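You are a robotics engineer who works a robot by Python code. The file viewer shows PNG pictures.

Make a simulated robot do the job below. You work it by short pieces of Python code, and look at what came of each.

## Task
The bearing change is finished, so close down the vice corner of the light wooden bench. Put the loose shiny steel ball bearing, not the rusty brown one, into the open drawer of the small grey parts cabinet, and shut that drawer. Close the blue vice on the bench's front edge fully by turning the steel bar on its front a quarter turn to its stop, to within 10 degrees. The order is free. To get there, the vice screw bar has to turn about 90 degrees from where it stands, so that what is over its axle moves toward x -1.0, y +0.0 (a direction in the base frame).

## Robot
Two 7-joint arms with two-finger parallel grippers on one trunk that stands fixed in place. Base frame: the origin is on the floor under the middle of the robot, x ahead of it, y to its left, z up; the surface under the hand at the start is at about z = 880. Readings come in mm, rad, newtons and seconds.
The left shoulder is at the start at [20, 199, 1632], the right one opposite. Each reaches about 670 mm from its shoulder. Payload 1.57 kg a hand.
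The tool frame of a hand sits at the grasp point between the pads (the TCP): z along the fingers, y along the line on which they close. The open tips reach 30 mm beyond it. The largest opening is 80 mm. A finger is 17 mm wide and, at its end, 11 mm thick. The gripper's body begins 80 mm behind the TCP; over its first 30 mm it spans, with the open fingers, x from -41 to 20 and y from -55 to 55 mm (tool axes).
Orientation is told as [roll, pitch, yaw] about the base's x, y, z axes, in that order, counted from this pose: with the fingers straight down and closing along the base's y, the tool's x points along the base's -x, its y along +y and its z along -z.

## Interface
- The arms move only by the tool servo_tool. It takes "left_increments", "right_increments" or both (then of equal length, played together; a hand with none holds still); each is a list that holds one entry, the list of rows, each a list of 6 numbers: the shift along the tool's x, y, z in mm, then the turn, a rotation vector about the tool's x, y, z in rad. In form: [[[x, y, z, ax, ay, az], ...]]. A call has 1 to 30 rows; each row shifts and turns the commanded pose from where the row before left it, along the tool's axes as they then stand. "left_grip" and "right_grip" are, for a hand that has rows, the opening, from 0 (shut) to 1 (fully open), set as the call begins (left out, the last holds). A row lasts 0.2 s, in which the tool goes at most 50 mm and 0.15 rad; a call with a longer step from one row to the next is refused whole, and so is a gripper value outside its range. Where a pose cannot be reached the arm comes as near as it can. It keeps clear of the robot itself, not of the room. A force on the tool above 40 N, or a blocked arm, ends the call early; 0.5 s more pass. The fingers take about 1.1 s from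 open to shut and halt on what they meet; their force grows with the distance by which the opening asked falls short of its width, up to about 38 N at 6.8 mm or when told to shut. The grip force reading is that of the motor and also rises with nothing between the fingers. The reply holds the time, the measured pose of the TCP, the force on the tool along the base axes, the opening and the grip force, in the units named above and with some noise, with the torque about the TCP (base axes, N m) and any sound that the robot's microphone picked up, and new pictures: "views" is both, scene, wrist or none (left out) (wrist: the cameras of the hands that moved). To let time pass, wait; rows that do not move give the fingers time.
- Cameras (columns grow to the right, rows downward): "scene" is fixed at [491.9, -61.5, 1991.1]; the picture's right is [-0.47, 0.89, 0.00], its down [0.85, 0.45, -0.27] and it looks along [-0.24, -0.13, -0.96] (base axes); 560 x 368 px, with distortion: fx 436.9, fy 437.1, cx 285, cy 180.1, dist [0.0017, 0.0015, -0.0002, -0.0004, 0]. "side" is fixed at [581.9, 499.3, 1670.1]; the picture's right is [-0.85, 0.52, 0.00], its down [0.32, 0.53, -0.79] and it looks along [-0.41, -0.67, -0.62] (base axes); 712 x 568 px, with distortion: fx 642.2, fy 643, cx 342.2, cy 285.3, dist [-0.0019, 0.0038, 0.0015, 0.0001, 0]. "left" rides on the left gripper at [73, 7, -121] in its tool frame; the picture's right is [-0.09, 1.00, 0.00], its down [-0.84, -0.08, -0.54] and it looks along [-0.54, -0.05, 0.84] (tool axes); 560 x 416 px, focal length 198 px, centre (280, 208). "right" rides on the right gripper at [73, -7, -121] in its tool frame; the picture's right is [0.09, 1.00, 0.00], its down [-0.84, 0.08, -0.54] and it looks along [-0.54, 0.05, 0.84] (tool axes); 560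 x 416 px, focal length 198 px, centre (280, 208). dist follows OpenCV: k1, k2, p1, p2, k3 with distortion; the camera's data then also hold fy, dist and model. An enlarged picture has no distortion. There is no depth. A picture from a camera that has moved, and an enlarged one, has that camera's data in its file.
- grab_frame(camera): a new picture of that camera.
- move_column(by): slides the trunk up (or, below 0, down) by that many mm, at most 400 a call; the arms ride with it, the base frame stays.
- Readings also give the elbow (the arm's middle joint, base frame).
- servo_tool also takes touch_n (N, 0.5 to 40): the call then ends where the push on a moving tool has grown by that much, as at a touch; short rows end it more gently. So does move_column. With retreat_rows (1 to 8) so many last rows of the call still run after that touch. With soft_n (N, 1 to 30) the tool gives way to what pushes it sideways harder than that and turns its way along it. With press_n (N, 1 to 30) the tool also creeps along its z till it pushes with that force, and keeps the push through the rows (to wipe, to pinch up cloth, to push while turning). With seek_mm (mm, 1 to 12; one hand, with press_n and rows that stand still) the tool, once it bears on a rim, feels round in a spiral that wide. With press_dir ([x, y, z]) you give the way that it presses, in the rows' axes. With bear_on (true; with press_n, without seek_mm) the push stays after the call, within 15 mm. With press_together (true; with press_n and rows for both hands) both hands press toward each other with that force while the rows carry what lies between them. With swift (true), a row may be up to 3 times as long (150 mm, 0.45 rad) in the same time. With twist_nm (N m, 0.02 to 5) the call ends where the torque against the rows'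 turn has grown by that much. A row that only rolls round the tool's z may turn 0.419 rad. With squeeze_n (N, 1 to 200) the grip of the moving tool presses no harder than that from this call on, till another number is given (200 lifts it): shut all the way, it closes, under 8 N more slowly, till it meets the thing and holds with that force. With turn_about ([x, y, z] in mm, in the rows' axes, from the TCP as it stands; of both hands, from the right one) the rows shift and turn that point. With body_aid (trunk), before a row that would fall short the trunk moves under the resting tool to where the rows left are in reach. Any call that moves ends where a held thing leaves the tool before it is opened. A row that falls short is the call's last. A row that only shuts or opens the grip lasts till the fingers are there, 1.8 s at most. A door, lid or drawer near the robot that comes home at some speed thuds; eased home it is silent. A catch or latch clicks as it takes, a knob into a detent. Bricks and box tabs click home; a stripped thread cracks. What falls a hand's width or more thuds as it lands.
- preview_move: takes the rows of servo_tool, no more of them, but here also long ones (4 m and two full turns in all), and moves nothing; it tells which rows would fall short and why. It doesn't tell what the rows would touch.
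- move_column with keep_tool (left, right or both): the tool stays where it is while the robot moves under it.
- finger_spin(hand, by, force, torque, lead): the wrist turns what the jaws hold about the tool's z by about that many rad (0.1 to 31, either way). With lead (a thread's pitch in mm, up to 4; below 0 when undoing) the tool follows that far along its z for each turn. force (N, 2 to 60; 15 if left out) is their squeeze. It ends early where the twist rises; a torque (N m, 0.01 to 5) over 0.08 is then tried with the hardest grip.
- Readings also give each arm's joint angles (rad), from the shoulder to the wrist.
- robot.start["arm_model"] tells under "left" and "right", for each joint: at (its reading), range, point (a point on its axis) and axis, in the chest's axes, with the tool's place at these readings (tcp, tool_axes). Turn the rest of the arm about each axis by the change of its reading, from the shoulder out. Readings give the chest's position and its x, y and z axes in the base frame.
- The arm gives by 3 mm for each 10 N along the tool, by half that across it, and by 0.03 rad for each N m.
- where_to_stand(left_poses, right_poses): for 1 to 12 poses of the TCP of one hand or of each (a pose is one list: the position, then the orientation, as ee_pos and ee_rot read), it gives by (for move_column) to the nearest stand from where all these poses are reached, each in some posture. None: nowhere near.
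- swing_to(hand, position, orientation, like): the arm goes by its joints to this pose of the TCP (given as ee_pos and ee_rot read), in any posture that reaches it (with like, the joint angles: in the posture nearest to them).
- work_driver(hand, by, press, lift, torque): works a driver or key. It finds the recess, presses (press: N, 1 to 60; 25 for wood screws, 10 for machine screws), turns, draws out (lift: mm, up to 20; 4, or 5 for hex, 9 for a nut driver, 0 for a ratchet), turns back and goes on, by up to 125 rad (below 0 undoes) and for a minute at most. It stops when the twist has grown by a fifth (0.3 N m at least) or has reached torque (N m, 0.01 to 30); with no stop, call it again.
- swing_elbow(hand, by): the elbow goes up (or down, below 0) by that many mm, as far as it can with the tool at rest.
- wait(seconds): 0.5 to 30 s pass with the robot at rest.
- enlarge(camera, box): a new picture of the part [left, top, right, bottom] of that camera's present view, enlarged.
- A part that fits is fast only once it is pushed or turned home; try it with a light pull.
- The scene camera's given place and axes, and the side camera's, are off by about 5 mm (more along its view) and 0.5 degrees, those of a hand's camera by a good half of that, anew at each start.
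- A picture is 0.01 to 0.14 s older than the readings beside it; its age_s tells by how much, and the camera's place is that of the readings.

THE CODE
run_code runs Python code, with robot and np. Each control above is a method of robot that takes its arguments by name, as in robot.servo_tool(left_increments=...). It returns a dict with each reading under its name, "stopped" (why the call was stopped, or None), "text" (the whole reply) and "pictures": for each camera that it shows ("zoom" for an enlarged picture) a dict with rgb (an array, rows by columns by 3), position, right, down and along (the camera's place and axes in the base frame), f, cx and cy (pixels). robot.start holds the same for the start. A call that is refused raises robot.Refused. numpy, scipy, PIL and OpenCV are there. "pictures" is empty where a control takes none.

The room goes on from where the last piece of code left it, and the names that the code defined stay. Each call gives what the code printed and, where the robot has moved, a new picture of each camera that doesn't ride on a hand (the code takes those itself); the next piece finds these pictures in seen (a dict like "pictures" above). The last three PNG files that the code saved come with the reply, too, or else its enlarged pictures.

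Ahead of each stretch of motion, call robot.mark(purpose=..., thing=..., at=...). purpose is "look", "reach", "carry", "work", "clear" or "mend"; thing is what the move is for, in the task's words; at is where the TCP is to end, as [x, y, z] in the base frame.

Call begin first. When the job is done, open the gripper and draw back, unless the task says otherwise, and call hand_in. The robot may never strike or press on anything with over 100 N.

Request:
begin()

```text
The code runs in /workdir/runs/start0.
t: 0.0
left_ee_pos: [237.8, -43.5, 1343.4]
left_ee_rot: [0.002, 0.001, 0.0]
left_contact_force: [-0.3, 1.1, -0.9]
left_moment: [0.0, -0.01, 0.01]
left_grip_width: 79.8
left_gripper_force: 0.0
left_joint angles: [0.81, -0.047, -1.187, 1.761, 0.817, -2.011, 1.475]
left_elbow: [195.2, 162.6, 1472.3]
right_ee_pos: [220.5, -315.1, 1306.3]
right_ee_rot: [-0.001, 0.0, 0.002]
right_contact_force: [-0.3, 0.2, 0.2]
right_moment: [-0.03, 0.01, 0.04]
right_grip_width: 80.1
right_gripper_force: 0.0
right_joint angles: [-0.058, 1.37, -0.363, 2.18, 1.155, -1.354, 0.684]
right_elbow: [39.2, -428.9, 1574.2]
trunk travel left (down, up): [-1007.0, 233.0]
chest position: [0.6, -0.4, 1632.5]
chest axes: [[1.0, -0.0004, 0.0], [0.0004, 1.0, 0.0], [0.0, 0.0, 1.0]]
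at 0 s; pictures: scene, side
```

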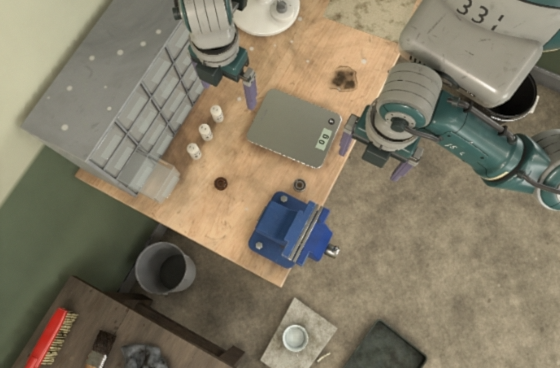

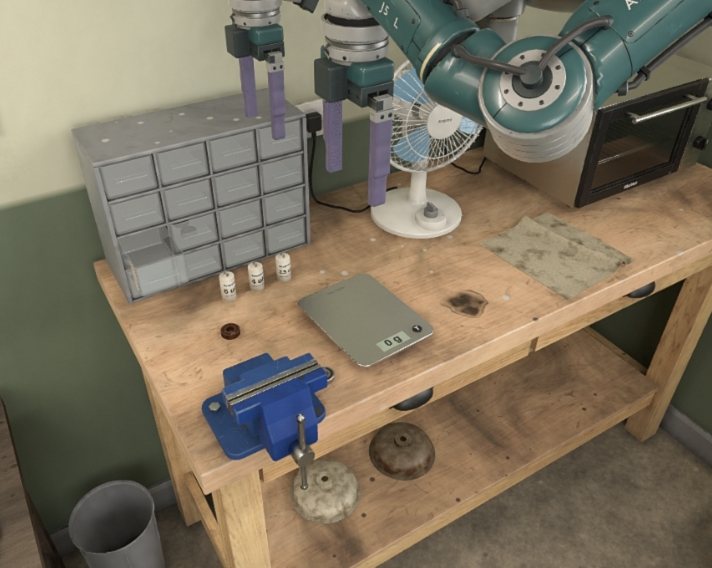

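```python
import json
print(robot.start.keys())
print(robot.start['arm_model'])
for k,v in robot.start['pictures'].items():
    print(k,{a:b for a,b in v.items() if a!='rgb'})
from PIL import Image
def save(p,name,scale=1):
    im=Image.fromarray(p['rgb'])
    if scale!=1: im=im.resize((int(im.width*scale),int(im.height*scale)),Image.LANCZOS)
    im.save(name)
Z={}
def zoom(cam,box,name):
    r=robot.enlarge(camera=cam,box=box)
    p=r['pictures']['zoom']; Z[name]=p; save(p,name+'.png')
    print(name,p['rgb'].shape,{a:b for a,b in p.items() if a!='rgb'})
    return p
zoom('side',[190,335,360,505],'s_vice')
zoom('scene',[240,170,350,280],'t_vice')
zoom('side',[100,200,260,350],'s_draw')
```

```text
dict_keys(['stopped', 'text', 't', 'left_ee_pos', 'left_ee_rot', 'left_contact_force', 'left_moment', 'left_grip_width', 'left_gripper_force', 'left_joint angles', 'left_elbow', 'right_ee_pos', 'right_ee_rot', 'right_contact_force', 'right_moment', 'right_grip_width', 'right_gripper_force', 'right_joint angles', 'right_elbow', 'trunk travel left (down, up)', 'chest position', 'chest axes', 'pictures', 'arm_model'])
{'left': {'at': [0.81053, -0.04677, -1.18665, 1.76034, 0.81681, -2.0101, 1.47393], 'range': [[-1.15192, 2.96706], [-0.40143, 2.56563], [-2.56563, 2.56563], [0.03491, 2.51327], [-2.86234, 2.86234], [-2.00713, 2.00713], [-3.00197, 3.00197]], 'point': [[20.0, 137.8, 0.0], [20.0, 198.9, 0.0], [71.9, 195.6, -49.4], [199.1, 163.5, -156.8], [224.9, 94.1, -142.9], [237.9, -41.1, -79.0], [237.9, -41.2, -134.0]], 'axis': [[0.0, -1.0, 0.0], [0.6891, 0.0, 0.7246], [-0.7238, 0.0467, 0.6884], [-0.6516, -0.3744, -0.6598], [-0.0865, 0.9007, -0.4257], [-0.9954, -0.0957, -0.0001], [-0.0002, 0.0005, 1.0]], 'slides': [False, False, False, False, False, False, False], 'tcp': [238.0, -41.2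, -289.0], 'tool_axes': [[-1.0, 0.001, -0.0002], [0.001, 1.0, -0.0005], [0.0002, -0.0005, -1.0]]}, 'right': {'at': [-0.05725, 1.36956, -0.36355, 2.17957, 1.15593, -1.3549, 0.68417], 'range': [[-1.15192, 2.96706], [-0.40143, 2.56563], [-2.56563, 2.56563], [0.03491, 2.51327], [-2.86234, 2.86234], [-2.00713, 2.00713], [-3.00197, 3.00197]], 'point': [[20.0, -137.8, 0.0], [20.0, -198.9, 0.0], [19.2, -269.3, -14.3], [41.2, -431.5, -58.2], [108.0, -407.7, -83.7], [221.5, -314.9, -116.0], [221.5, -314.9, -171.0]], 'axis': [[0.0, -1.0, 0.0], [-0.9984, 0.0, 0.0571], [-0.0114, -0.9798, -0.1995], [0.4073, -0.1868, 0.894], [0.7557, 0.6186, -0.2151], [0.6335, -0.7737, 0.0006], [-0.0003, -0.0011, -1.0]], 'slides': [False, False, False, False, False, False, False], 'tcp': [221.4, -315.1, -326.0], 'tool_axes': [[-1.0, -0.0018, 0.0003], [-0.0018, 1.0, -0.0011], [-0.0003, -0.0011, -1.0]]}}
scene {'position': array([ 491.9,  -61.5, 1991.1]), 'right': array([-0.4655,  0.8851,  0.    ]), 'down': array([ 0.8524,  0.4483, -0.269 ]), 'along': array([-0.2381, -0.1252, -0.9631]), 'f': 436.9, 'cx': 285.0, 'cy': 180.1, 'fy': 437.1, 'dist': array([ 0.0017,  0.0015, -0.0002, -0.0004,  0.    ]), 'model': 'radial', 'age_s': 0.05}
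right {'position': array([ 146.9, -320.3, 1427. ]), 'right': array([-9.400e-02,  9.955e-01, -6.000e-04]), 'down': array([0.8364, 0.0794, 0.5425]), 'along': array([ 0.5401,  0.0505, -0.8401]), 'f': 198.3, 'cx': 280.0, 'cy': 208.0, 'age_s': 0.045}
left {'position': array([ 163.7,  -34.2, 1466.3]), 'right': array([ 9.370e-02,  9.956e-01, -5.000e-04]), 'down': array([ 0.8368, -0.0785,  0.5418]), 'along': array([ 0.5394, -0.0512, -0.8405]), 'f': 198.3, 'cx': 280.0, 'cy': 208.0, 'age_s': 0.024}
side {'position': array([ 581.9,  499.3, 1670.1]), 'right': array([-0.8541,  0.5201,  0.    ]), 'down': array([ 0.3199,  0.5254, -0.7885]), 'along': array([-0.4101, -0.6734, -0.6151]), 'f': 642.2, 'cx': 342.2, 'cy': 285.3, 'fy': 643.0, 'dist': array([-0.0019,  0.0038,  0.0015,  0.0001,  0.    ]), 'model': 'radial', 'age_s': 0.042}
s_vice (571, 712, 3) {'position': array([ 581.9,  499.3, 1670.1]), 'right': array([-0.8541,  0.5201,  0.    ]), 'down': array([ 0.3199,  0.5254, -0.7885]), 'along': array([-0.4101, -0.6734, -0.6151]), 'f': 2162.3, 'cx': 582.1, 'cy': -167.0, 'age_s': 0.042}
t_vice (369, 560, 3) {'position': array([ 491.9,  -61.5, 1991.1]), 'right': array([-0.4655,  0.8851,  0.    ]), 'down': array([ 0.8524,  0.4483, -0.269 ]), 'along': array([-0.2381, -0.1252, -0.9631]), 'f': 1466.4, 'cx': 246.3, 'cy': 33.7, 'age_s': 0.05}
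s_draw (571, 712, 3) {'position': array([ 581.9,  499.3, 1670.1]), 'right': array([-0.8541,  0.5201,  0.    ]), 'down': array([ 0.3199,  0.5254, -0.7885]), 'along': array([-0.4101, -0.6734, -0.6151]), 'f': 2444.2, 'cx': 973.4, 'cy': 325.0, 'age_s': 0.042}
at 0 s; pictures: s_vice.png, t_vice.png, s_draw.png
```

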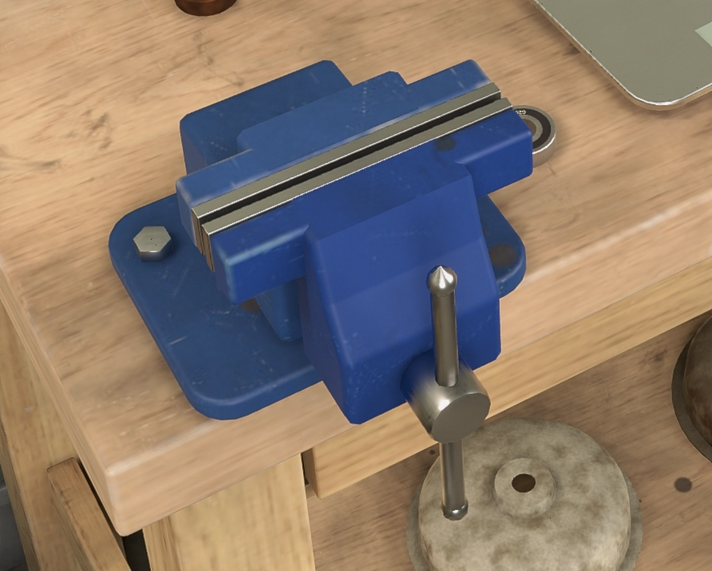

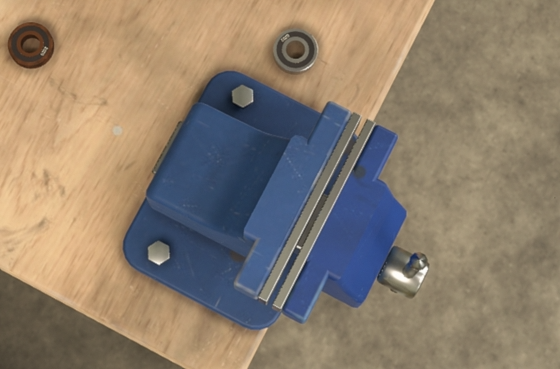

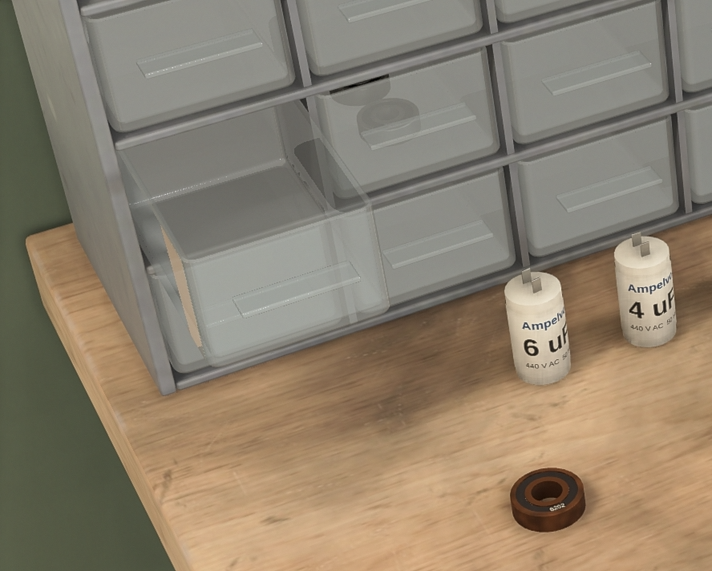

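```python
zoom('scene',[100,140,200,206],'t_draw')
zoom('scene',[275,165,335,205],'t_bear')
zoom('side',[105,215,205,305],'s_draw2')
```

```text
t_draw (369, 560, 3) {'position': array([ 491.9,  -61.5, 1991.1]), 'right': array([-0.4655,  0.8851,  0.    ]), 'down': array([ 0.8524,  0.4483, -0.269 ]), 'along': array([-0.2381, -0.1252, -0.9631]), 'f': 2443.4, 'cx': 1034.5, 'cy': 224.0, 'age_s': 0.05}
t_bear (369, 560, 3) {'position': array([ 491.9,  -61.5, 1991.1]), 'right': array([-0.4655,  0.8851,  0.    ]), 'down': array([ 0.8524,  0.4483, -0.269 ]), 'along': array([-0.2381, -0.1252, -0.9631]), 'f': 4032.6, 'cx': 95.4, 'cy': 139.4, 'age_s': 0.05}
s_draw2 (571, 712, 3) {'position': array([ 581.9,  499.3, 1670.1]), 'right': array([-0.8541,  0.5201,  0.    ]), 'down': array([ 0.3199,  0.5254, -0.7885]), 'along': array([-0.4101, -0.6734, -0.6151]), 'f': 4073.7, 'cx': 1543.8, 'cy': 446.2, 'age_s': 0.042}
at 0 s; pictures: t_draw.png, t_bear.png, s_draw2.png
```

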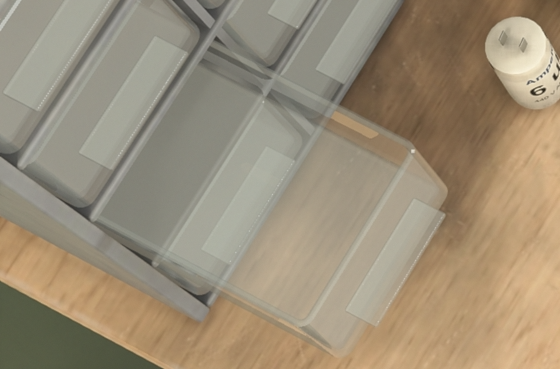

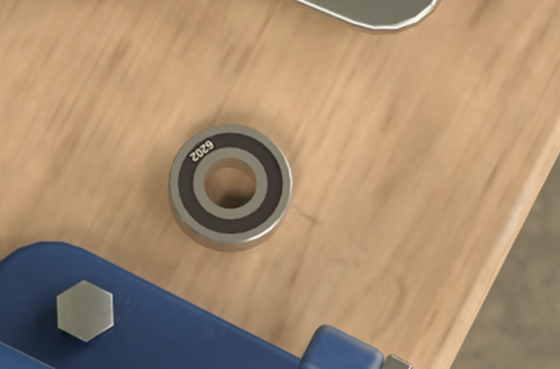

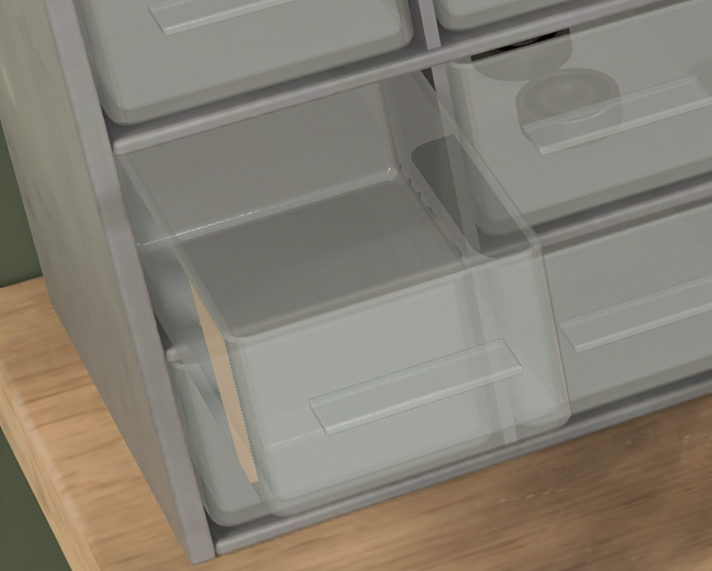

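```python
save(robot.start['pictures']['left'],'l0.png',2)
save(robot.start['pictures']['right'],'r0.png',2)
save(robot.start['pictures']['scene'],'t0.png',2)
```

```text
at 0 s; pictures: l0.png, r0.png, t0.png
```

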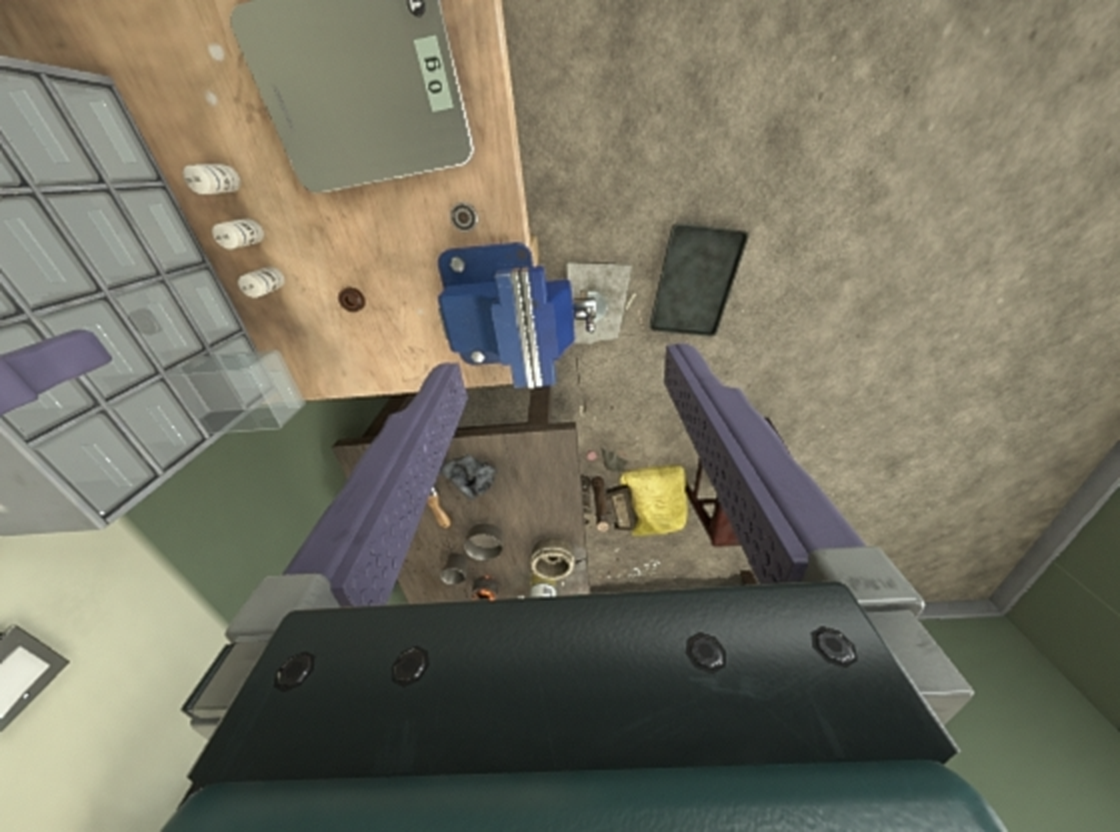

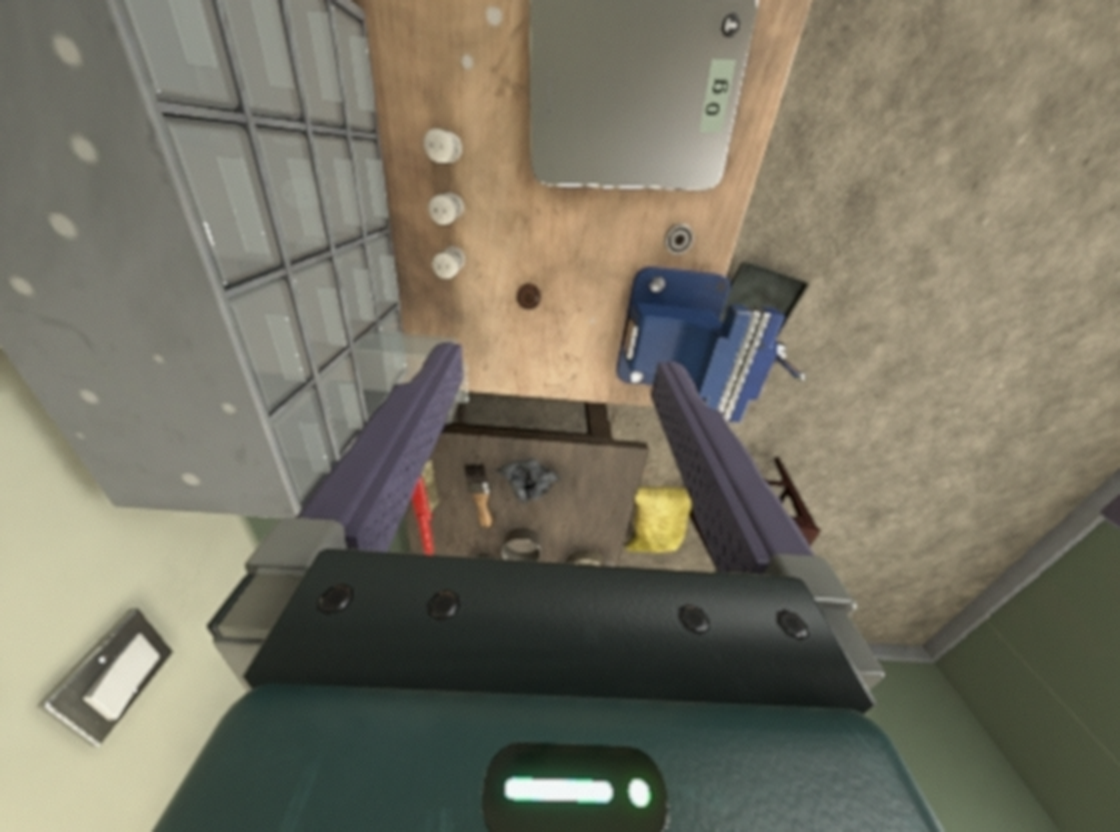

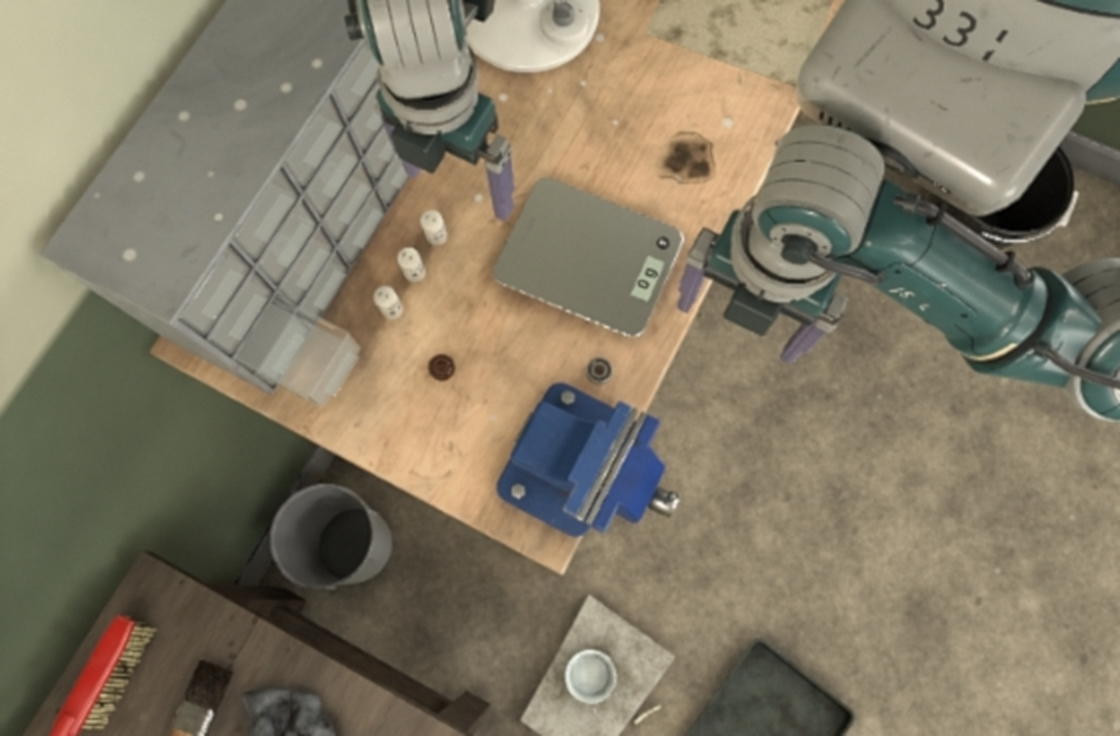

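```python
import cv2
P0=robot.start['pictures']
def ray(p,u,v):
    fy=p.get('fy',p['f'])
    x=(u-p['cx'])/p['f']; y=(v-p['cy'])/fy
    if 'dist' in p and p['dist'] is not None:
        K=np.array([[p['f'],0,p['cx']],[0,fy,p['cy']],[0,0,1]])
        x,y=cv2.undistortPoints(np.array([[[u,v]]],float),K,np.array(p['dist'],float))[0,0]
    d=np.array(p['right'])*x+np.array(p['down'])*y+np.array(p['along'])
    return np.array(p['position'],float),d/np.linalg.norm(d)
def tri(*obs):
    A=np.zeros((3,3));b=np.zeros(3);R=[]
    for p,u,v in obs:
        o,d=ray(p,u,v);M=np.eye(3)-np.outer(d,d);A+=M;b+=M@o;R.append((o,M))
    X=np.linalg.solve(A,b)
    return X.round(1),[round(float(np.linalg.norm(M@(X-o))),1) for o,M in R]
def onz(p,u,v,z):
    o,d=ray(p,u,v);return (o+d*(z-o[2])/d[2]).round(1)
def proj(p,X):
    q=np.array(X,float)-p['position'];z=q@p['along']
    return np.array([p['cx']+p['f']*(q@p['right'])/z,p['cy']+p.get('fy',p['f'])*(q@p['down'])/z]).round(1)
L,Rr=P0['left'],P0['right']
print('bearing',tri((Z['t_bear'],231,184),(L,463/2,217/2),(Rr,679/2,238/2)), tri((Z['t_bear'],231,184),(Z['s_vice'],525,127)))
print('rusty',tri((Z['t_vice'],31,44),(Z['s_draw'],547,491)),tri((Z['t_vice'],31,44),(Z['s_draw'],547,491),(L,351/2,299/2),(Rr,529/2,296/2)))
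print('bolt',tri((Z['t_vice'],159,252),(Z['s_vice'],152,239)))
print('bar top',tri((Z['t_vice'],420,261),(Z['s_vice'],442,279)), tri((Z['t_vice'],420,261),(Z['s_vice'],442,279),(L,590/2,326/2),(Rr,800/2,375/2)))
print('bench corner',tri((P0['scene'],563/2,573/2),(Z['s_vice'],112,488)))
print('drawer front top L',tri((Z['t_draw'],302,325),(Z['s_draw2'],229,340)))
print('drawer front top R',tri((Z['t_draw'],414,150),(Z['s_draw2'],537,243)))
print('handle L',tri((Z['t_draw'],375,326),(Z['s_draw2'],328,430)))
print('handle R',tri((Z['t_draw'],445,214),(Z['s_draw2'],522,368)))
print('handle L root',tri((Z['t_draw'],347,309),(Z['s_draw2'],310,400)))
print('handle R root',tri((Z['t_draw'],415,198),(Z['s_draw2'],502,339)))
print('cab bottom corner',tri((Z['t_draw'],203,322),(Z['s_draw2'],195,562)))
print('cab top corner front +x',tri((P0['scene'],168/2,323/2),(P0['side'],93,165)))
print('cab top corner back +x',tri((P0['scene'],45/2,252/2),(P0['side'],72,129)))
print('shelf L',tri((Z['t_draw'],92,218),(Z['s_draw2'],116,147)))
zoom('left',[200,90,330,200],'l_vice')
zoom('right',[295,100,425,220],'r_vice')
zoom('side',[275,400,335,500],'s_bar')
```

```text
bearing (array([ 213.9, -165.3,  892.2]), [0.9, 0.8, 0.4]) (array([ 212.6, -164.1,  892. ]), [1.3, 1.3])
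rusty (array([ 304.4, -348.3,  892.2]), [1.0, 1.0]) (array([ 303.8, -348.8,  892.6]), [1.6, 0.8, 2.4, 1.2])
bolt (array([ 401.2, -182. ,  903.5]), [0.2, 0.2])
bar top (array([ 334.1,  -13.4, 1004.1]), [0.5, 0.5]) (array([ 334.4,  -14.1, 1003. ]), [1.3, 0.2, 0.7, 1.1])
bench corner (array([462.7, -86.7, 872.4]), [0.1, 0.1])
drawer front top L (array([ 427.8, -430.8, 1023.4]), [1.2, 1.2])
drawer front top R (array([ 342.7, -429.1, 1024.8]), [1.8, 1.8])
handle L (array([ 411.8, -413.2,  998.1]), [1.8, 1.8])
handle R (array([ 357. , -412.9,  997.8]), [1.4, 1.4])
handle L root (array([ 411.6, -427.1,  999.3]), [1.3, 1.3])
handle R root (array([ 357.1, -427.6,  998.6]), [1.3, 1.3])
cab bottom corner (array([ 438.1, -525.5,  883.9]), [2.1, 2.1])
cab top corner front +x (array([ 437.7, -533.8, 1174.8]), [2.5, 2.5])
cab top corner back +x (array([ 434.8, -681.2, 1181. ]), [1.3, 1.3])
shelf L (array([ 429.5, -528.2, 1030.1]), [1.8, 1.8])
l_vice (416, 560, 3) {'position': array([ 163.7,  -34.2, 1466.3]), 'right': array([ 9.370e-02,  9.956e-01, -5.000e-04]), 'down': array([ 0.8368, -0.0785,  0.5418]), 'along': array([ 0.5394, -0.0512, -0.8405]), 'f': 750.0, 'cx': 336.7, 'cy': 446.3, 'age_s': 0.024}
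r_vice (416, 560, 3) {'position': array([ 146.9, -320.3, 1427. ]), 'right': array([-9.400e-02,  9.955e-01, -6.000e-04]), 'down': array([0.8364, 0.0794, 0.5425]), 'along': array([ 0.5401,  0.0505, -0.8401]), 'f': 687.5, 'cx': 2.7, 'cy': 374.4, 'age_s': 0.045}
s_bar (571, 712, 3) {'position': array([ 581.9,  499.3, 1670.1]), 'right': array([-0.8541,  0.5201,  0.    ]), 'down': array([ 0.3199,  0.5254, -0.7885]), 'along': array([-0.4101, -0.6734, -0.6151]), 'f': 3677.6, 'cx': 568.9, 'cy': -655.7, 'age_s': 0.042}
at 0 s; pictures: l_vice.png, r_vice.png, s_bar.png
```

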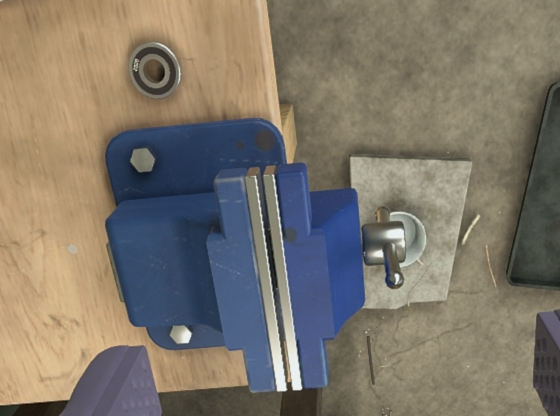

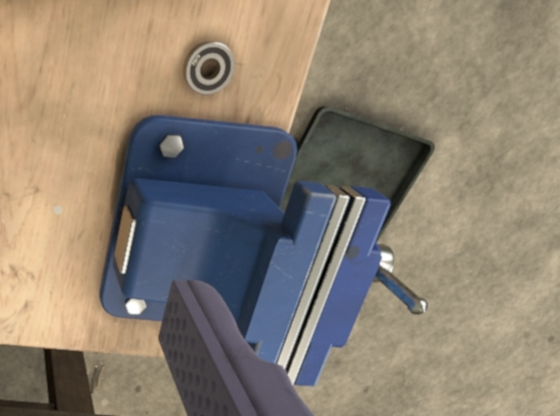

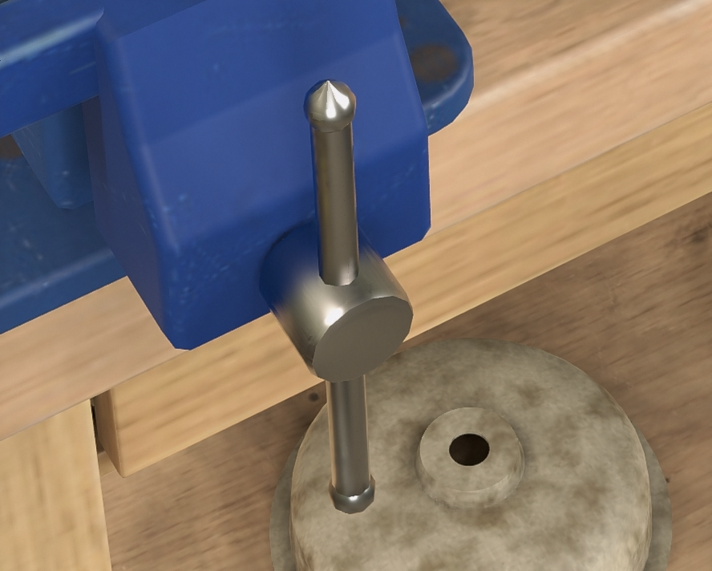

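```python
zoom('left',[270,138,314,172],'l_bar')
zoom('scene',[310,232,356,268],'t_bar')
print('top',tri((Z['s_bar'],330,105),(Z['l_vice'],394,279),(Z['r_vice'],418,304),(Z['t_vice'],420,261)))
print('bottom',tri((Z['s_bar'],352,491),(Z['l_vice'],383,213)))
def ony(p,u,v,y):
    o,d=ray(p,u,v);return (o+d*(y-o[1])/d[1]).round(1)
for nm,uv in dict(top=(330,105),bot=(352,491),entry=(339,272)).items():
    print(nm,ony(Z['s_bar'],*uv,-14))
for y in (-4,-2,0): print('hubface',ony(Z['s_bar'],362,338,y))
```

```text
l_bar (416, 560, 3) {'position': array([ 163.7,  -34.2, 1466.3]), 'right': array([ 9.370e-02,  9.956e-01, -5.000e-04]), 'down': array([ 0.8368, -0.0785,  0.5418]), 'along': array([ 0.5394, -0.0512, -0.8405]), 'f': 2426.6, 'cx': 133.2, 'cy': 856.5, 'age_s': 0.024}
t_bar (369, 560, 3) {'position': array([ 491.9,  -61.5, 1991.1]), 'right': array([-0.4655,  0.8851,  0.    ]), 'down': array([ 0.8524,  0.4483, -0.269 ]), 'along': array([-0.2381, -0.1252, -0.9631]), 'f': 4478.7, 'cx': -212.5, 'cy': -531.6, 'age_s': 0.05}
top (array([ 335.1,  -14. , 1003.3]), [0.5, 1.8, 1.5, 1.8])
bottom (array([336. , -12.8, 854.6]), [0.5, 0.5])
top [ 334.5  -14.  1002.7]
bot [334.9 -14.  852.1]
entry [334.8 -14.  941.4]
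hubface [334.5  -4.  926.7]
hubface [335.5  -2.  929.7]
hubface [336.5   0.  932.6]
at 0 s; pictures: l_bar.png, t_bar.png
```

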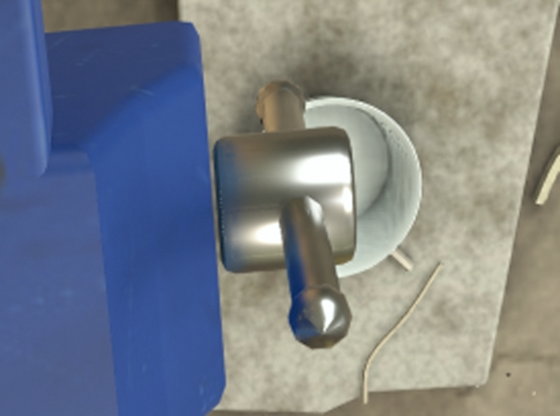

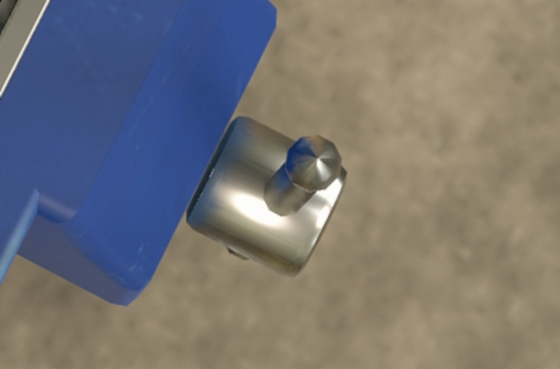

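```python
from scipy.spatial.transform import Rotation as Rot
S,T=P0['side'],P0['scene']
print('fan knob',tri((T,563/2,12/2),(S,431,208)))
print('fan base centre',onz(S,417,205,900), 'base edges',onz(S,371,212,890),onz(S,463,215,890),onz(T,265,36,890))
print('scale corners',[onz(T,u/2,v/2,900) for u,v in [(495,272),(640,338),(686,232),(542,176)]])
print('caps',[tri((T,u/2,v/2),(S,a,b)) for u,v,a,b in [(384,296,226,275),(408,258,255,266),(431,220,283,256)]])
print('cab top front -x',tri((S,303,112),(Rr,0,0))[0], onz(S,303,112,1178))
print('vice base',[onz(Z['l_vice'],u,v,893) for u,v in [(120,124),(270,118),(106,150)]])
print('jaw corners',tri((Z['t_vice'],396,133),(Z['s_vice'],530,125),(Z['l_vice'],306,168)),tri((Z['t_vice'],328,101),(Z['s_vice'],472,60),(Z['l_vice'],216,178)),tri((Z['t_vice'],303,322),(Z['s_vice'],225,262),(Z['l_vice'],326,386)))
for y in (-450,-480,-510): print('fan hub',ony(S,443,121,y))
print('toaster',onz(S,577,207,880),onz(S,484,158,880))
zoom('side',[360,0,560,250],'s_fan')
zoom('scene',[380,0,560,130],'t_chest')
zoom('side',[215,0,425,215],'s_hands')
```

```text
fan knob (array([-221.8, -446.2,  929.8]), [2.2, 2.2])
fan base centre [-237.5 -512.2  900. ] base edges [-138.4 -555.4  890. ] [-311.8 -434.6  890. ] [-134.8 -456.1  890. ]
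scale corners [array([ 160.7, -348.7,  900. ]), array([ 153. , -136.4,  900. ]), array([ -10. , -148.2,  900. ]), array([   7.1, -360. ,  900. ])]
caps [(array([ 264.5, -449.7,  933.4]), [1.3, 1.3]), (array([ 204.3, -449.7,  931.5]), [1.6, 1.6]), (array([ 143.7, -449.7,  932.7]), [2.2, 2.2])]
cab top front -x [  98.2 -485.6 1228.7] [  38.5 -536.8 1178. ]
vice base [array([ 245.3, -197.2,  893. ]), array([251.4, -90.3, 893. ]), array([ 261.6, -211.7,  893. ])]
jaw corners (array([ 263.5,  -64.3, 1007.7]), [1.7, 1.0, 2.5]) (array([ 264.1, -116.8, 1003.4]), [0.7, 0.4, 0.6]) (array([ 406.3,  -64. , 1008.3]), [0.2, 1.4, 1.3])
fan hub [-236.7 -450.  1129.7]
fan hub [-262.5 -480.  1112.7]
fan hub [-288.4 -510.  1095.6]
toaster [-577.8 -334.1  880. ] [-558.6 -641.9  880. ]
s_fan (571, 712, 3) {'position': array([ 581.9,  499.3, 1670.1]), 'right': array([-0.8541,  0.5201,  0.    ]), 'down': array([ 0.3199,  0.5254, -0.7885]), 'along': array([-0.4101, -0.6734, -0.6151]), 'f': 1463.9, 'cx': 87.1, 'cy': 651.2, 'age_s': 0.042}
t_chest (369, 560, 3) {'position': array([ 491.9,  -61.5, 1991.1]), 'right': array([-0.4655,  0.8851,  0.    ]), 'down': array([ 0.8524,  0.4483, -0.269 ]), 'along': array([-0.2381, -0.1252, -0.9631]), 'f': 1240.8, 'cx': -245.5, 'cy': 511.0, 'age_s': 0.05}
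s_hands (571, 712, 3) {'position': array([ 581.9,  499.3, 1670.1]), 'right': array([-0.8541,  0.5201,  0.    ]), 'down': array([ 0.3199,  0.5254, -0.7885]), 'along': array([-0.4101, -0.6734, -0.6151]), 'f': 1702.5, 'cx': 414.9, 'cy': 757.1, 'age_s': 0.042}
at 0 s; pictures: s_fan.png, t_chest.png, s_hands.png
```

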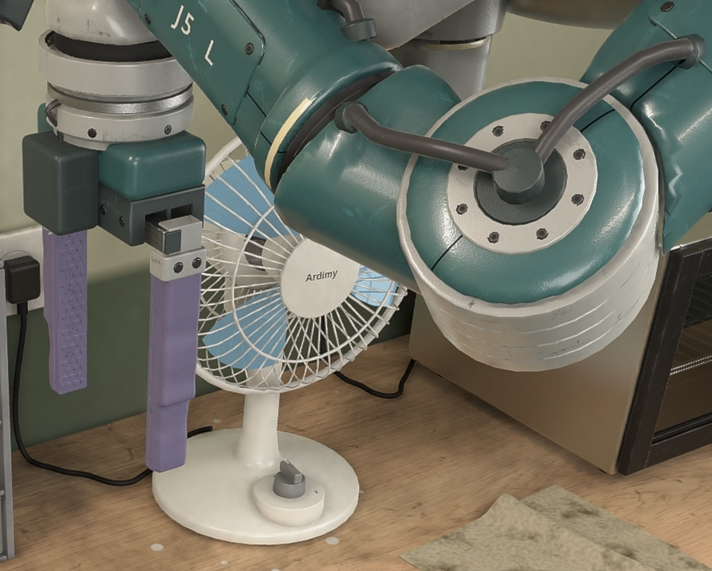

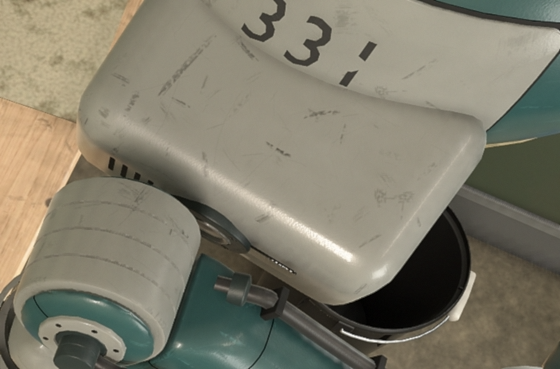

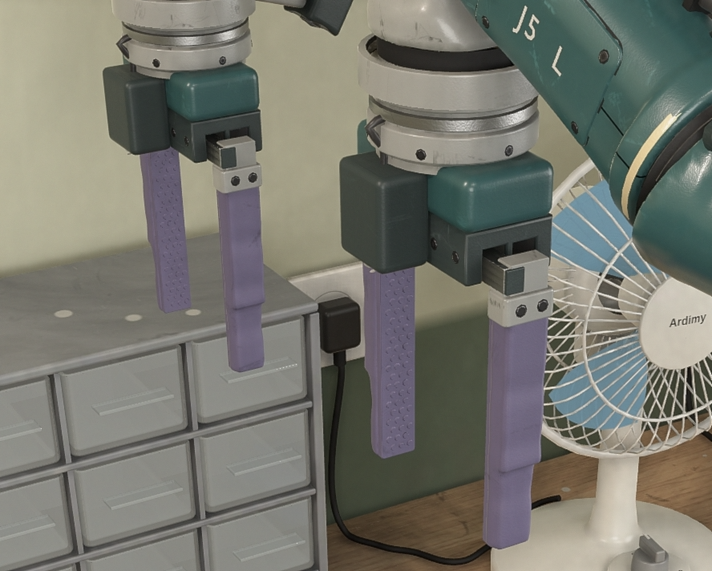

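```python
R0=np.diag([-1.,1,-1])
def rpy2R(r): return Rot.from_euler('xyz',r).as_matrix()@R0
def R2rpy(R): return Rot.from_matrix(R@R0.T).as_euler('xyz')
def RX(a): return Rot.from_euler('x',a,degrees=True).as_matrix()
def RY(a): return Rot.from_euler('y',a,degrees=True).as_matrix()
def RZ(a): return Rot.from_euler('z',a,degrees=True).as_matrix()
AM=robot.start['arm_model']
def fk(h,q):
    m=AM[h];R=np.eye(3);t=np.zeros(3);pts=[];ax=[]
    for i in range(7):
        p=np.array(m['point'][i]);a=np.array(m['axis'][i]);a=a/np.linalg.norm(a)
        pts.append(R@p+t);ax.append(R@a)
        Ri=Rot.from_rotvec(a*(q[i]-m['at'][i])).as_matrix()
        t=R@(p-Ri@p)+t;R=R@Ri
    return R@np.array(m['tcp'])+t,R@np.array(m['tool_axes']).T,np.array(pts),np.array(ax)
def ik(h,q,p,R,it=60):
    q=np.array(q,float);rg=np.array(AM[h]['range'])
    for _ in range(it):
        pc,Rc,pts,ax=fk(h,q)
        e=np.r_[(p-pc)/300,Rot.from_matrix(R@Rc.T).as_rotvec()]
        if np.linalg.norm(e)<1e-4: break
        J=np.r_[np.cross(ax,pc-pts).T/300,ax.T]
        free=np.ones(7,bool)
        for k in range(3):
            Jf=J*free
            dq=Jf.T@np.linalg.solve(Jf@Jf.T+1e-3*np.eye(6),e)
            bad=((q+dq<rg[:,0])&(dq<0))|((q+dq>rg[:,1])&(dq>0))
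            if not bad.any():break
            free&=~bad
        n=np.abs(dq).max()
        if n>.2:dq*=.2/n
        q=np.clip(q+dq,rg[:,0],rg[:,1])
    return q,np.linalg.norm(e[:3])*300,np.linalg.norm(e[3:])
def pose6(p,R): return [float(x) for x in np.r_[p,R2rpy(R)]]
AX=np.array([335.,-14,928])
def vice_pose(ang,alpha=0,cam_up=True,r=52,back=0):
    R=np.array([[0,0,1],[-1,0,0],[0,-1,0]],float).T
    if not cam_up: R=R@RZ(180)
    R=RX(alpha)@R
    p=AX+np.array([0,0,r])-R[:,2]*(18+back)
    Q=RY(-ang)
    return AX+Q@(p-AX),Q@R
for cu in (True,False):
  for al in (0,20,35):
    r=robot.where_to_stand(left_poses=[pose6(*vice_pose(a,al,cu)) for a in (1,30,60,92)]+[pose6(*vice_pose(a,al,cu,back=45)) for a in (1,92)])
    print(cu,al,vice_pose(0,al,cu)[1][:,2].round(2),r['text'])
Rp=RY(-15)@R0; Rd=RZ(-90)@Rp
print(Rp[:,2],Rd[:,2],Rd[:,0])
r=robot.where_to_stand(right_poses=[pose6([207,-165,912],Rp),pose6([385,-465,992],Rd),pose6([385,-495,1012],RZ(-90)@RY(-30)@R0)]);print(r['text'])
```

```text
True 0 [ 0. -1.  0.] by: -500.0
True 20 [ 0.   -0.94 -0.34] by: -400.0
True 35 [ 0.   -0.82 -0.57] by: -400.0
False 0 [ 0. -1.  0.] by: -500.0
False 20 [ 0.   -0.94 -0.34] by: -400.0
False 35 [ 0.   -0.82 -0.57] by: -400.0
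[ 0.25881905  0.         -0.96592583] [ 5.74693726e-17 -2.58819045e-01 -9.65925826e-01] [-2.14478618e-16  9.65925826e-01 -2.58819045e-01]
by: None
at 0 s; pictures: scene, side
```

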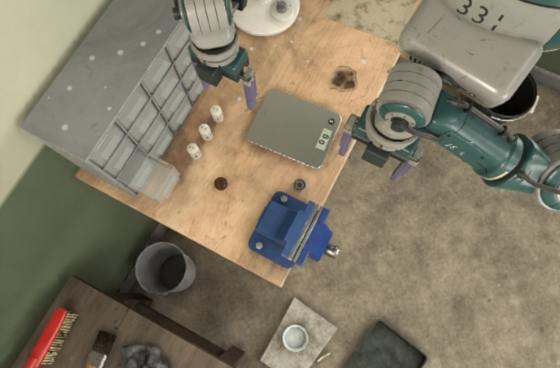

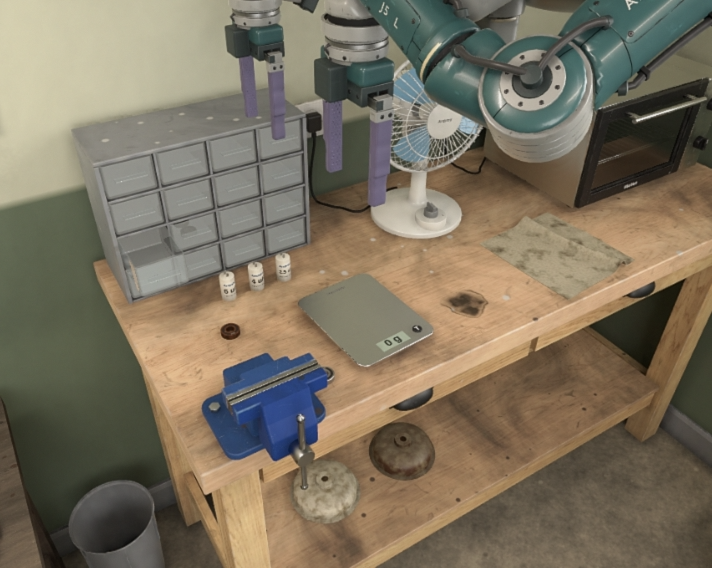

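```python
for nm,ps in dict(pick=pose6([207,-165,912],Rp),pickv=pose6([214,-165,912],R0),place=pose6([385,-465,992],Rd),place25=pose6([385,-462,992],RZ(-90)@RY(-25)@R0),push=pose6([385,-495,1012],RZ(-90)@RY(-30)@R0),push45=pose6([385,-490,1012],RZ(-90)@RY(-45)@R0)).items():
    print(nm,robot.where_to_stand(right_poses=[ps])['text'])
rng=np.random.default_rng(0)
def sols(h,p,R,zc,n=25):
    out=[];rg=np.array(AM[h]['range'])
    for i in range(n):
        q,e1,e2=ik(h,rng.uniform(rg[:,0],rg[:,1]),np.array(p)-[0,0,zc],R,80)
        if e1<1 and e2<.01: out.append((q,fk(h,q)[2][3]+[0,0,zc]))
    return out
np.set_printoptions(precision=2,suppress=True,linewidth=160)
for zc in (1450,1400,1350,1300,1250):
    print(zc,[len(sols('right',p,R,zc,10)) for p,R in [([207,-165,912],Rp),([385,-465,992],Rd),([385,-465,1080],Rd),([385,-495,1012],RZ(-90)@RY(-30)@R0)]],
     [[len(sols('left',*vice_pose(a,al,True),zc,10)) for a in (0,92)] for al in (0,20,35)])
```

```text
pick by: -200.0
pickv by: -200.0
place by: -400.0
place25 by: -400.0
push by: -400.0
push45 by: -500.0
1450 [0, 0, 2, 0] [[0, 0], [0, 0], [1, 0]]
1400 [3, 0, 2, 5] [[0, 0], [0, 0], [2, 0]]
1350 [2, 0, 2, 2] [[0, 0], [3, 0], [5, 4]]
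1300 [1, 4, 5, 3] [[0, 1], [5, 2], [3, 3]]
1250 [0, 3, 6, 4] [[2, 2], [4, 5], [1, 1]]
at 0 s; pictures: scene, side
```

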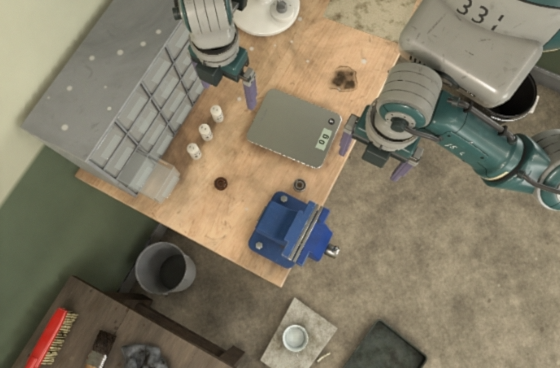

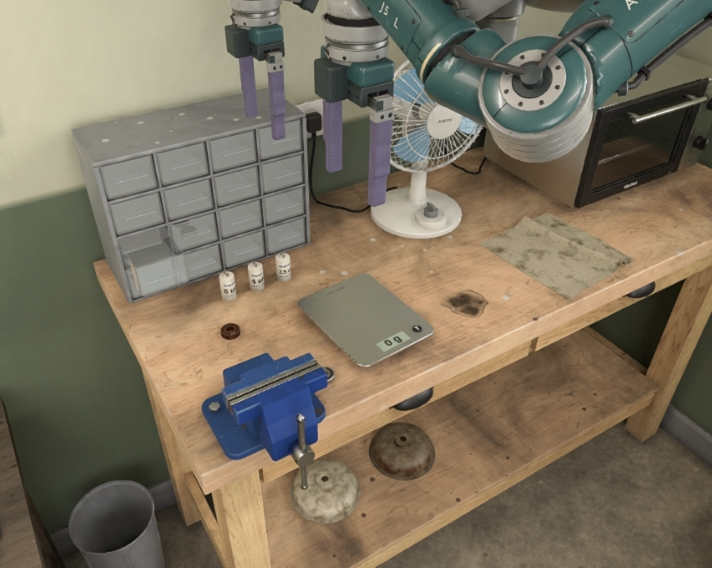

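```python
from scipy.spatial.transform import Slerp
state=robot.start
def cur(h,s=None):
    s=s or state
    return np.array(s[h+'_ee_pos'],float),rpy2R(s[h+'_ee_rot'])
def rows_from(poses):
    out=[]
    for (p0,Ra),(p1,Rb) in zip(poses[:-1],poses[1:]):
        out.append([float(x) for x in np.r_[Ra.T@(np.array(p1,float)-np.array(p0,float)),Rot.from_matrix(Ra.T@Rb).as_rotvec()]])
    return out
def up(ps,dz): return [(np.array(p,float)+[0,0,dz],R) for p,R in ps]
for zc in (1330,1300,1270):
  dz=1632.5-zc
  for cu in (True,False):
    for al in (20,30):
        ps=[cur('left')]+up([vice_pose(0,al,cu,back=50)]+[vice_pose(a,al,cu) for a in (0,30,60,95)]+[vice_pose(95,al,cu,back=60)],dz)
        r=robot.preview_move(left_increments=[rows_from(ps)]);print(zc,cu,al,r['text'])
  for yaw in (0,-30):
    Rp_=RZ(yaw)@Rp
    ps=[cur('right')]+up([([207,-165,1000],Rp_),([207,-165,912],Rp_),([207,-165,1030],Rp_),([385,-455,1080],Rd),([385,-465,992],Rd),([385,-455,1070],Rd),([385,-375,1060],RZ(-90)@RY(-30)@R0),([385,-375,1012],RZ(-90)@RY(-30)@R0),([385,-500,1012],RZ(-90)@RY(-30)@R0)],dz)
    r=robot.preview_move(right_increments=[rows_from(ps)]);print('R',zc,yaw,r['text'])
print(r.keys())
```

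```text
1330 True 20 every row is in reach
1330 True 30 every row is in reach
1330 False 20 left hand would fall short: row 1, 2, 3, 4, 5, 6 (row 1: the arm would meet the robot's body; short by 129.0 mm and 1.745 rad; another posture of the arm reaches the last pose; with body_aid the robot looks for a place from which the rows are in reach)
1330 False 30 left hand would fall short: row 1, 2, 3, 4, 5, 6 (row 1: the arm would meet the robot's body; short by 119.0 mm and 1.606 rad; another posture of the arm reaches the last pose; with body_aid the robot looks for a place from which the rows are in reach)
R 1330 0 right hand would fall short: row 1, 3, 4 (row 1: joint 4 at its end (1 is at the shoulder); short by 29.0 mm and 0.052 rad; another posture of the arm reaches the last pose; with body_aid the robot looks for a place from which the rows are in reach)
R 1330 -30 right hand would fall short: row 3 (row 3: joint 4, 6 at its end (1 is at the shoulder); short by 19.0 mm and 0.0 rad; another posture of the arm reaches the last pose; with body_aid the robot looks for a place from which the rows are in reach)
1300 True 20 every row is in reach
1300 True 30 every row is in reach
1300 False 20 left hand would fall short: row 1, 2, 3, 4, 5, 6 (row 1: the arm would meet the robot's body; short by 126.0 mm and 1.763 rad; another posture of the arm reaches the last pose; with body_aid the robot looks for a place from which the rows are in reach)
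1300 False 30 left hand would fall short: row 1, 2, 3, 4, 5, 6 (row 1: the arm would meet the robot's body; short by 119.0 mm and 1.641 rad; another posture of the arm reaches the last pose; with body_aid the robot looks for a place from which the rows are in reach)
R 1300 0 right hand would fall short: row 1, 3, 4 (row 1: joint 4 at its end (1 is at the shoulder); short by 61.0 mm and 0.105 rad; another posture of the arm reaches the last pose; with body_aid the robot looks for a place from which the rows are in reach)
R 1300 -30 right hand would fall short: row 1, 3, 4 (row 1: joint 4 at its end (1 is at the shoulder); short by 58.0 mm and 0.209 rad; another posture of the arm reaches the last pose; with body_aid the robot looks for a place from which the rows are in reach)
1270 True 20 every row is in reach
1270 True 30 every row is in reach
1270 False 20 left hand would fall short: row 1, 2, 3, 4, 5, 6 (row 1: the arm would meet the robot's body; short by 128.0 mm and 1.78 rad; another posture of the arm reaches the last pose; with body_aid the robot looks for a place from which the rows are in reach)
1270 False 30 left hand would fall short: row 1, 2, 3, 4, 5, 6 (row 1: the arm would meet the robot's body; short by 124.0 mm and 1.658 rad; another posture of the arm reaches the last pose; with body_aid the robot looks for a place from which the rows are in reach)
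R 1270 0 right hand would fall short: row 1, 2, 3, 4 (row 1: joint 4 at its end (1 is at the shoulder); short by 78.0 mm and 0.14 rad; another posture of the arm reaches the last pose; with body_aid the robot looks for a place from which the rows are in reach)
R 1270 -30 right hand would fall short: row 1, 2, 3, 4 (row 1: joint 4 at its end (1 is at the shoulder); short by 78.0 mm and 0.279 rad; another posture of the arm reaches the last pose; with body_aid the robot looks for a place from which the rows are in reach)
dict_keys(['stopped', 'text', 'right hand would fall short', 'pictures'])
at 0 s; pictures: scene, side
```

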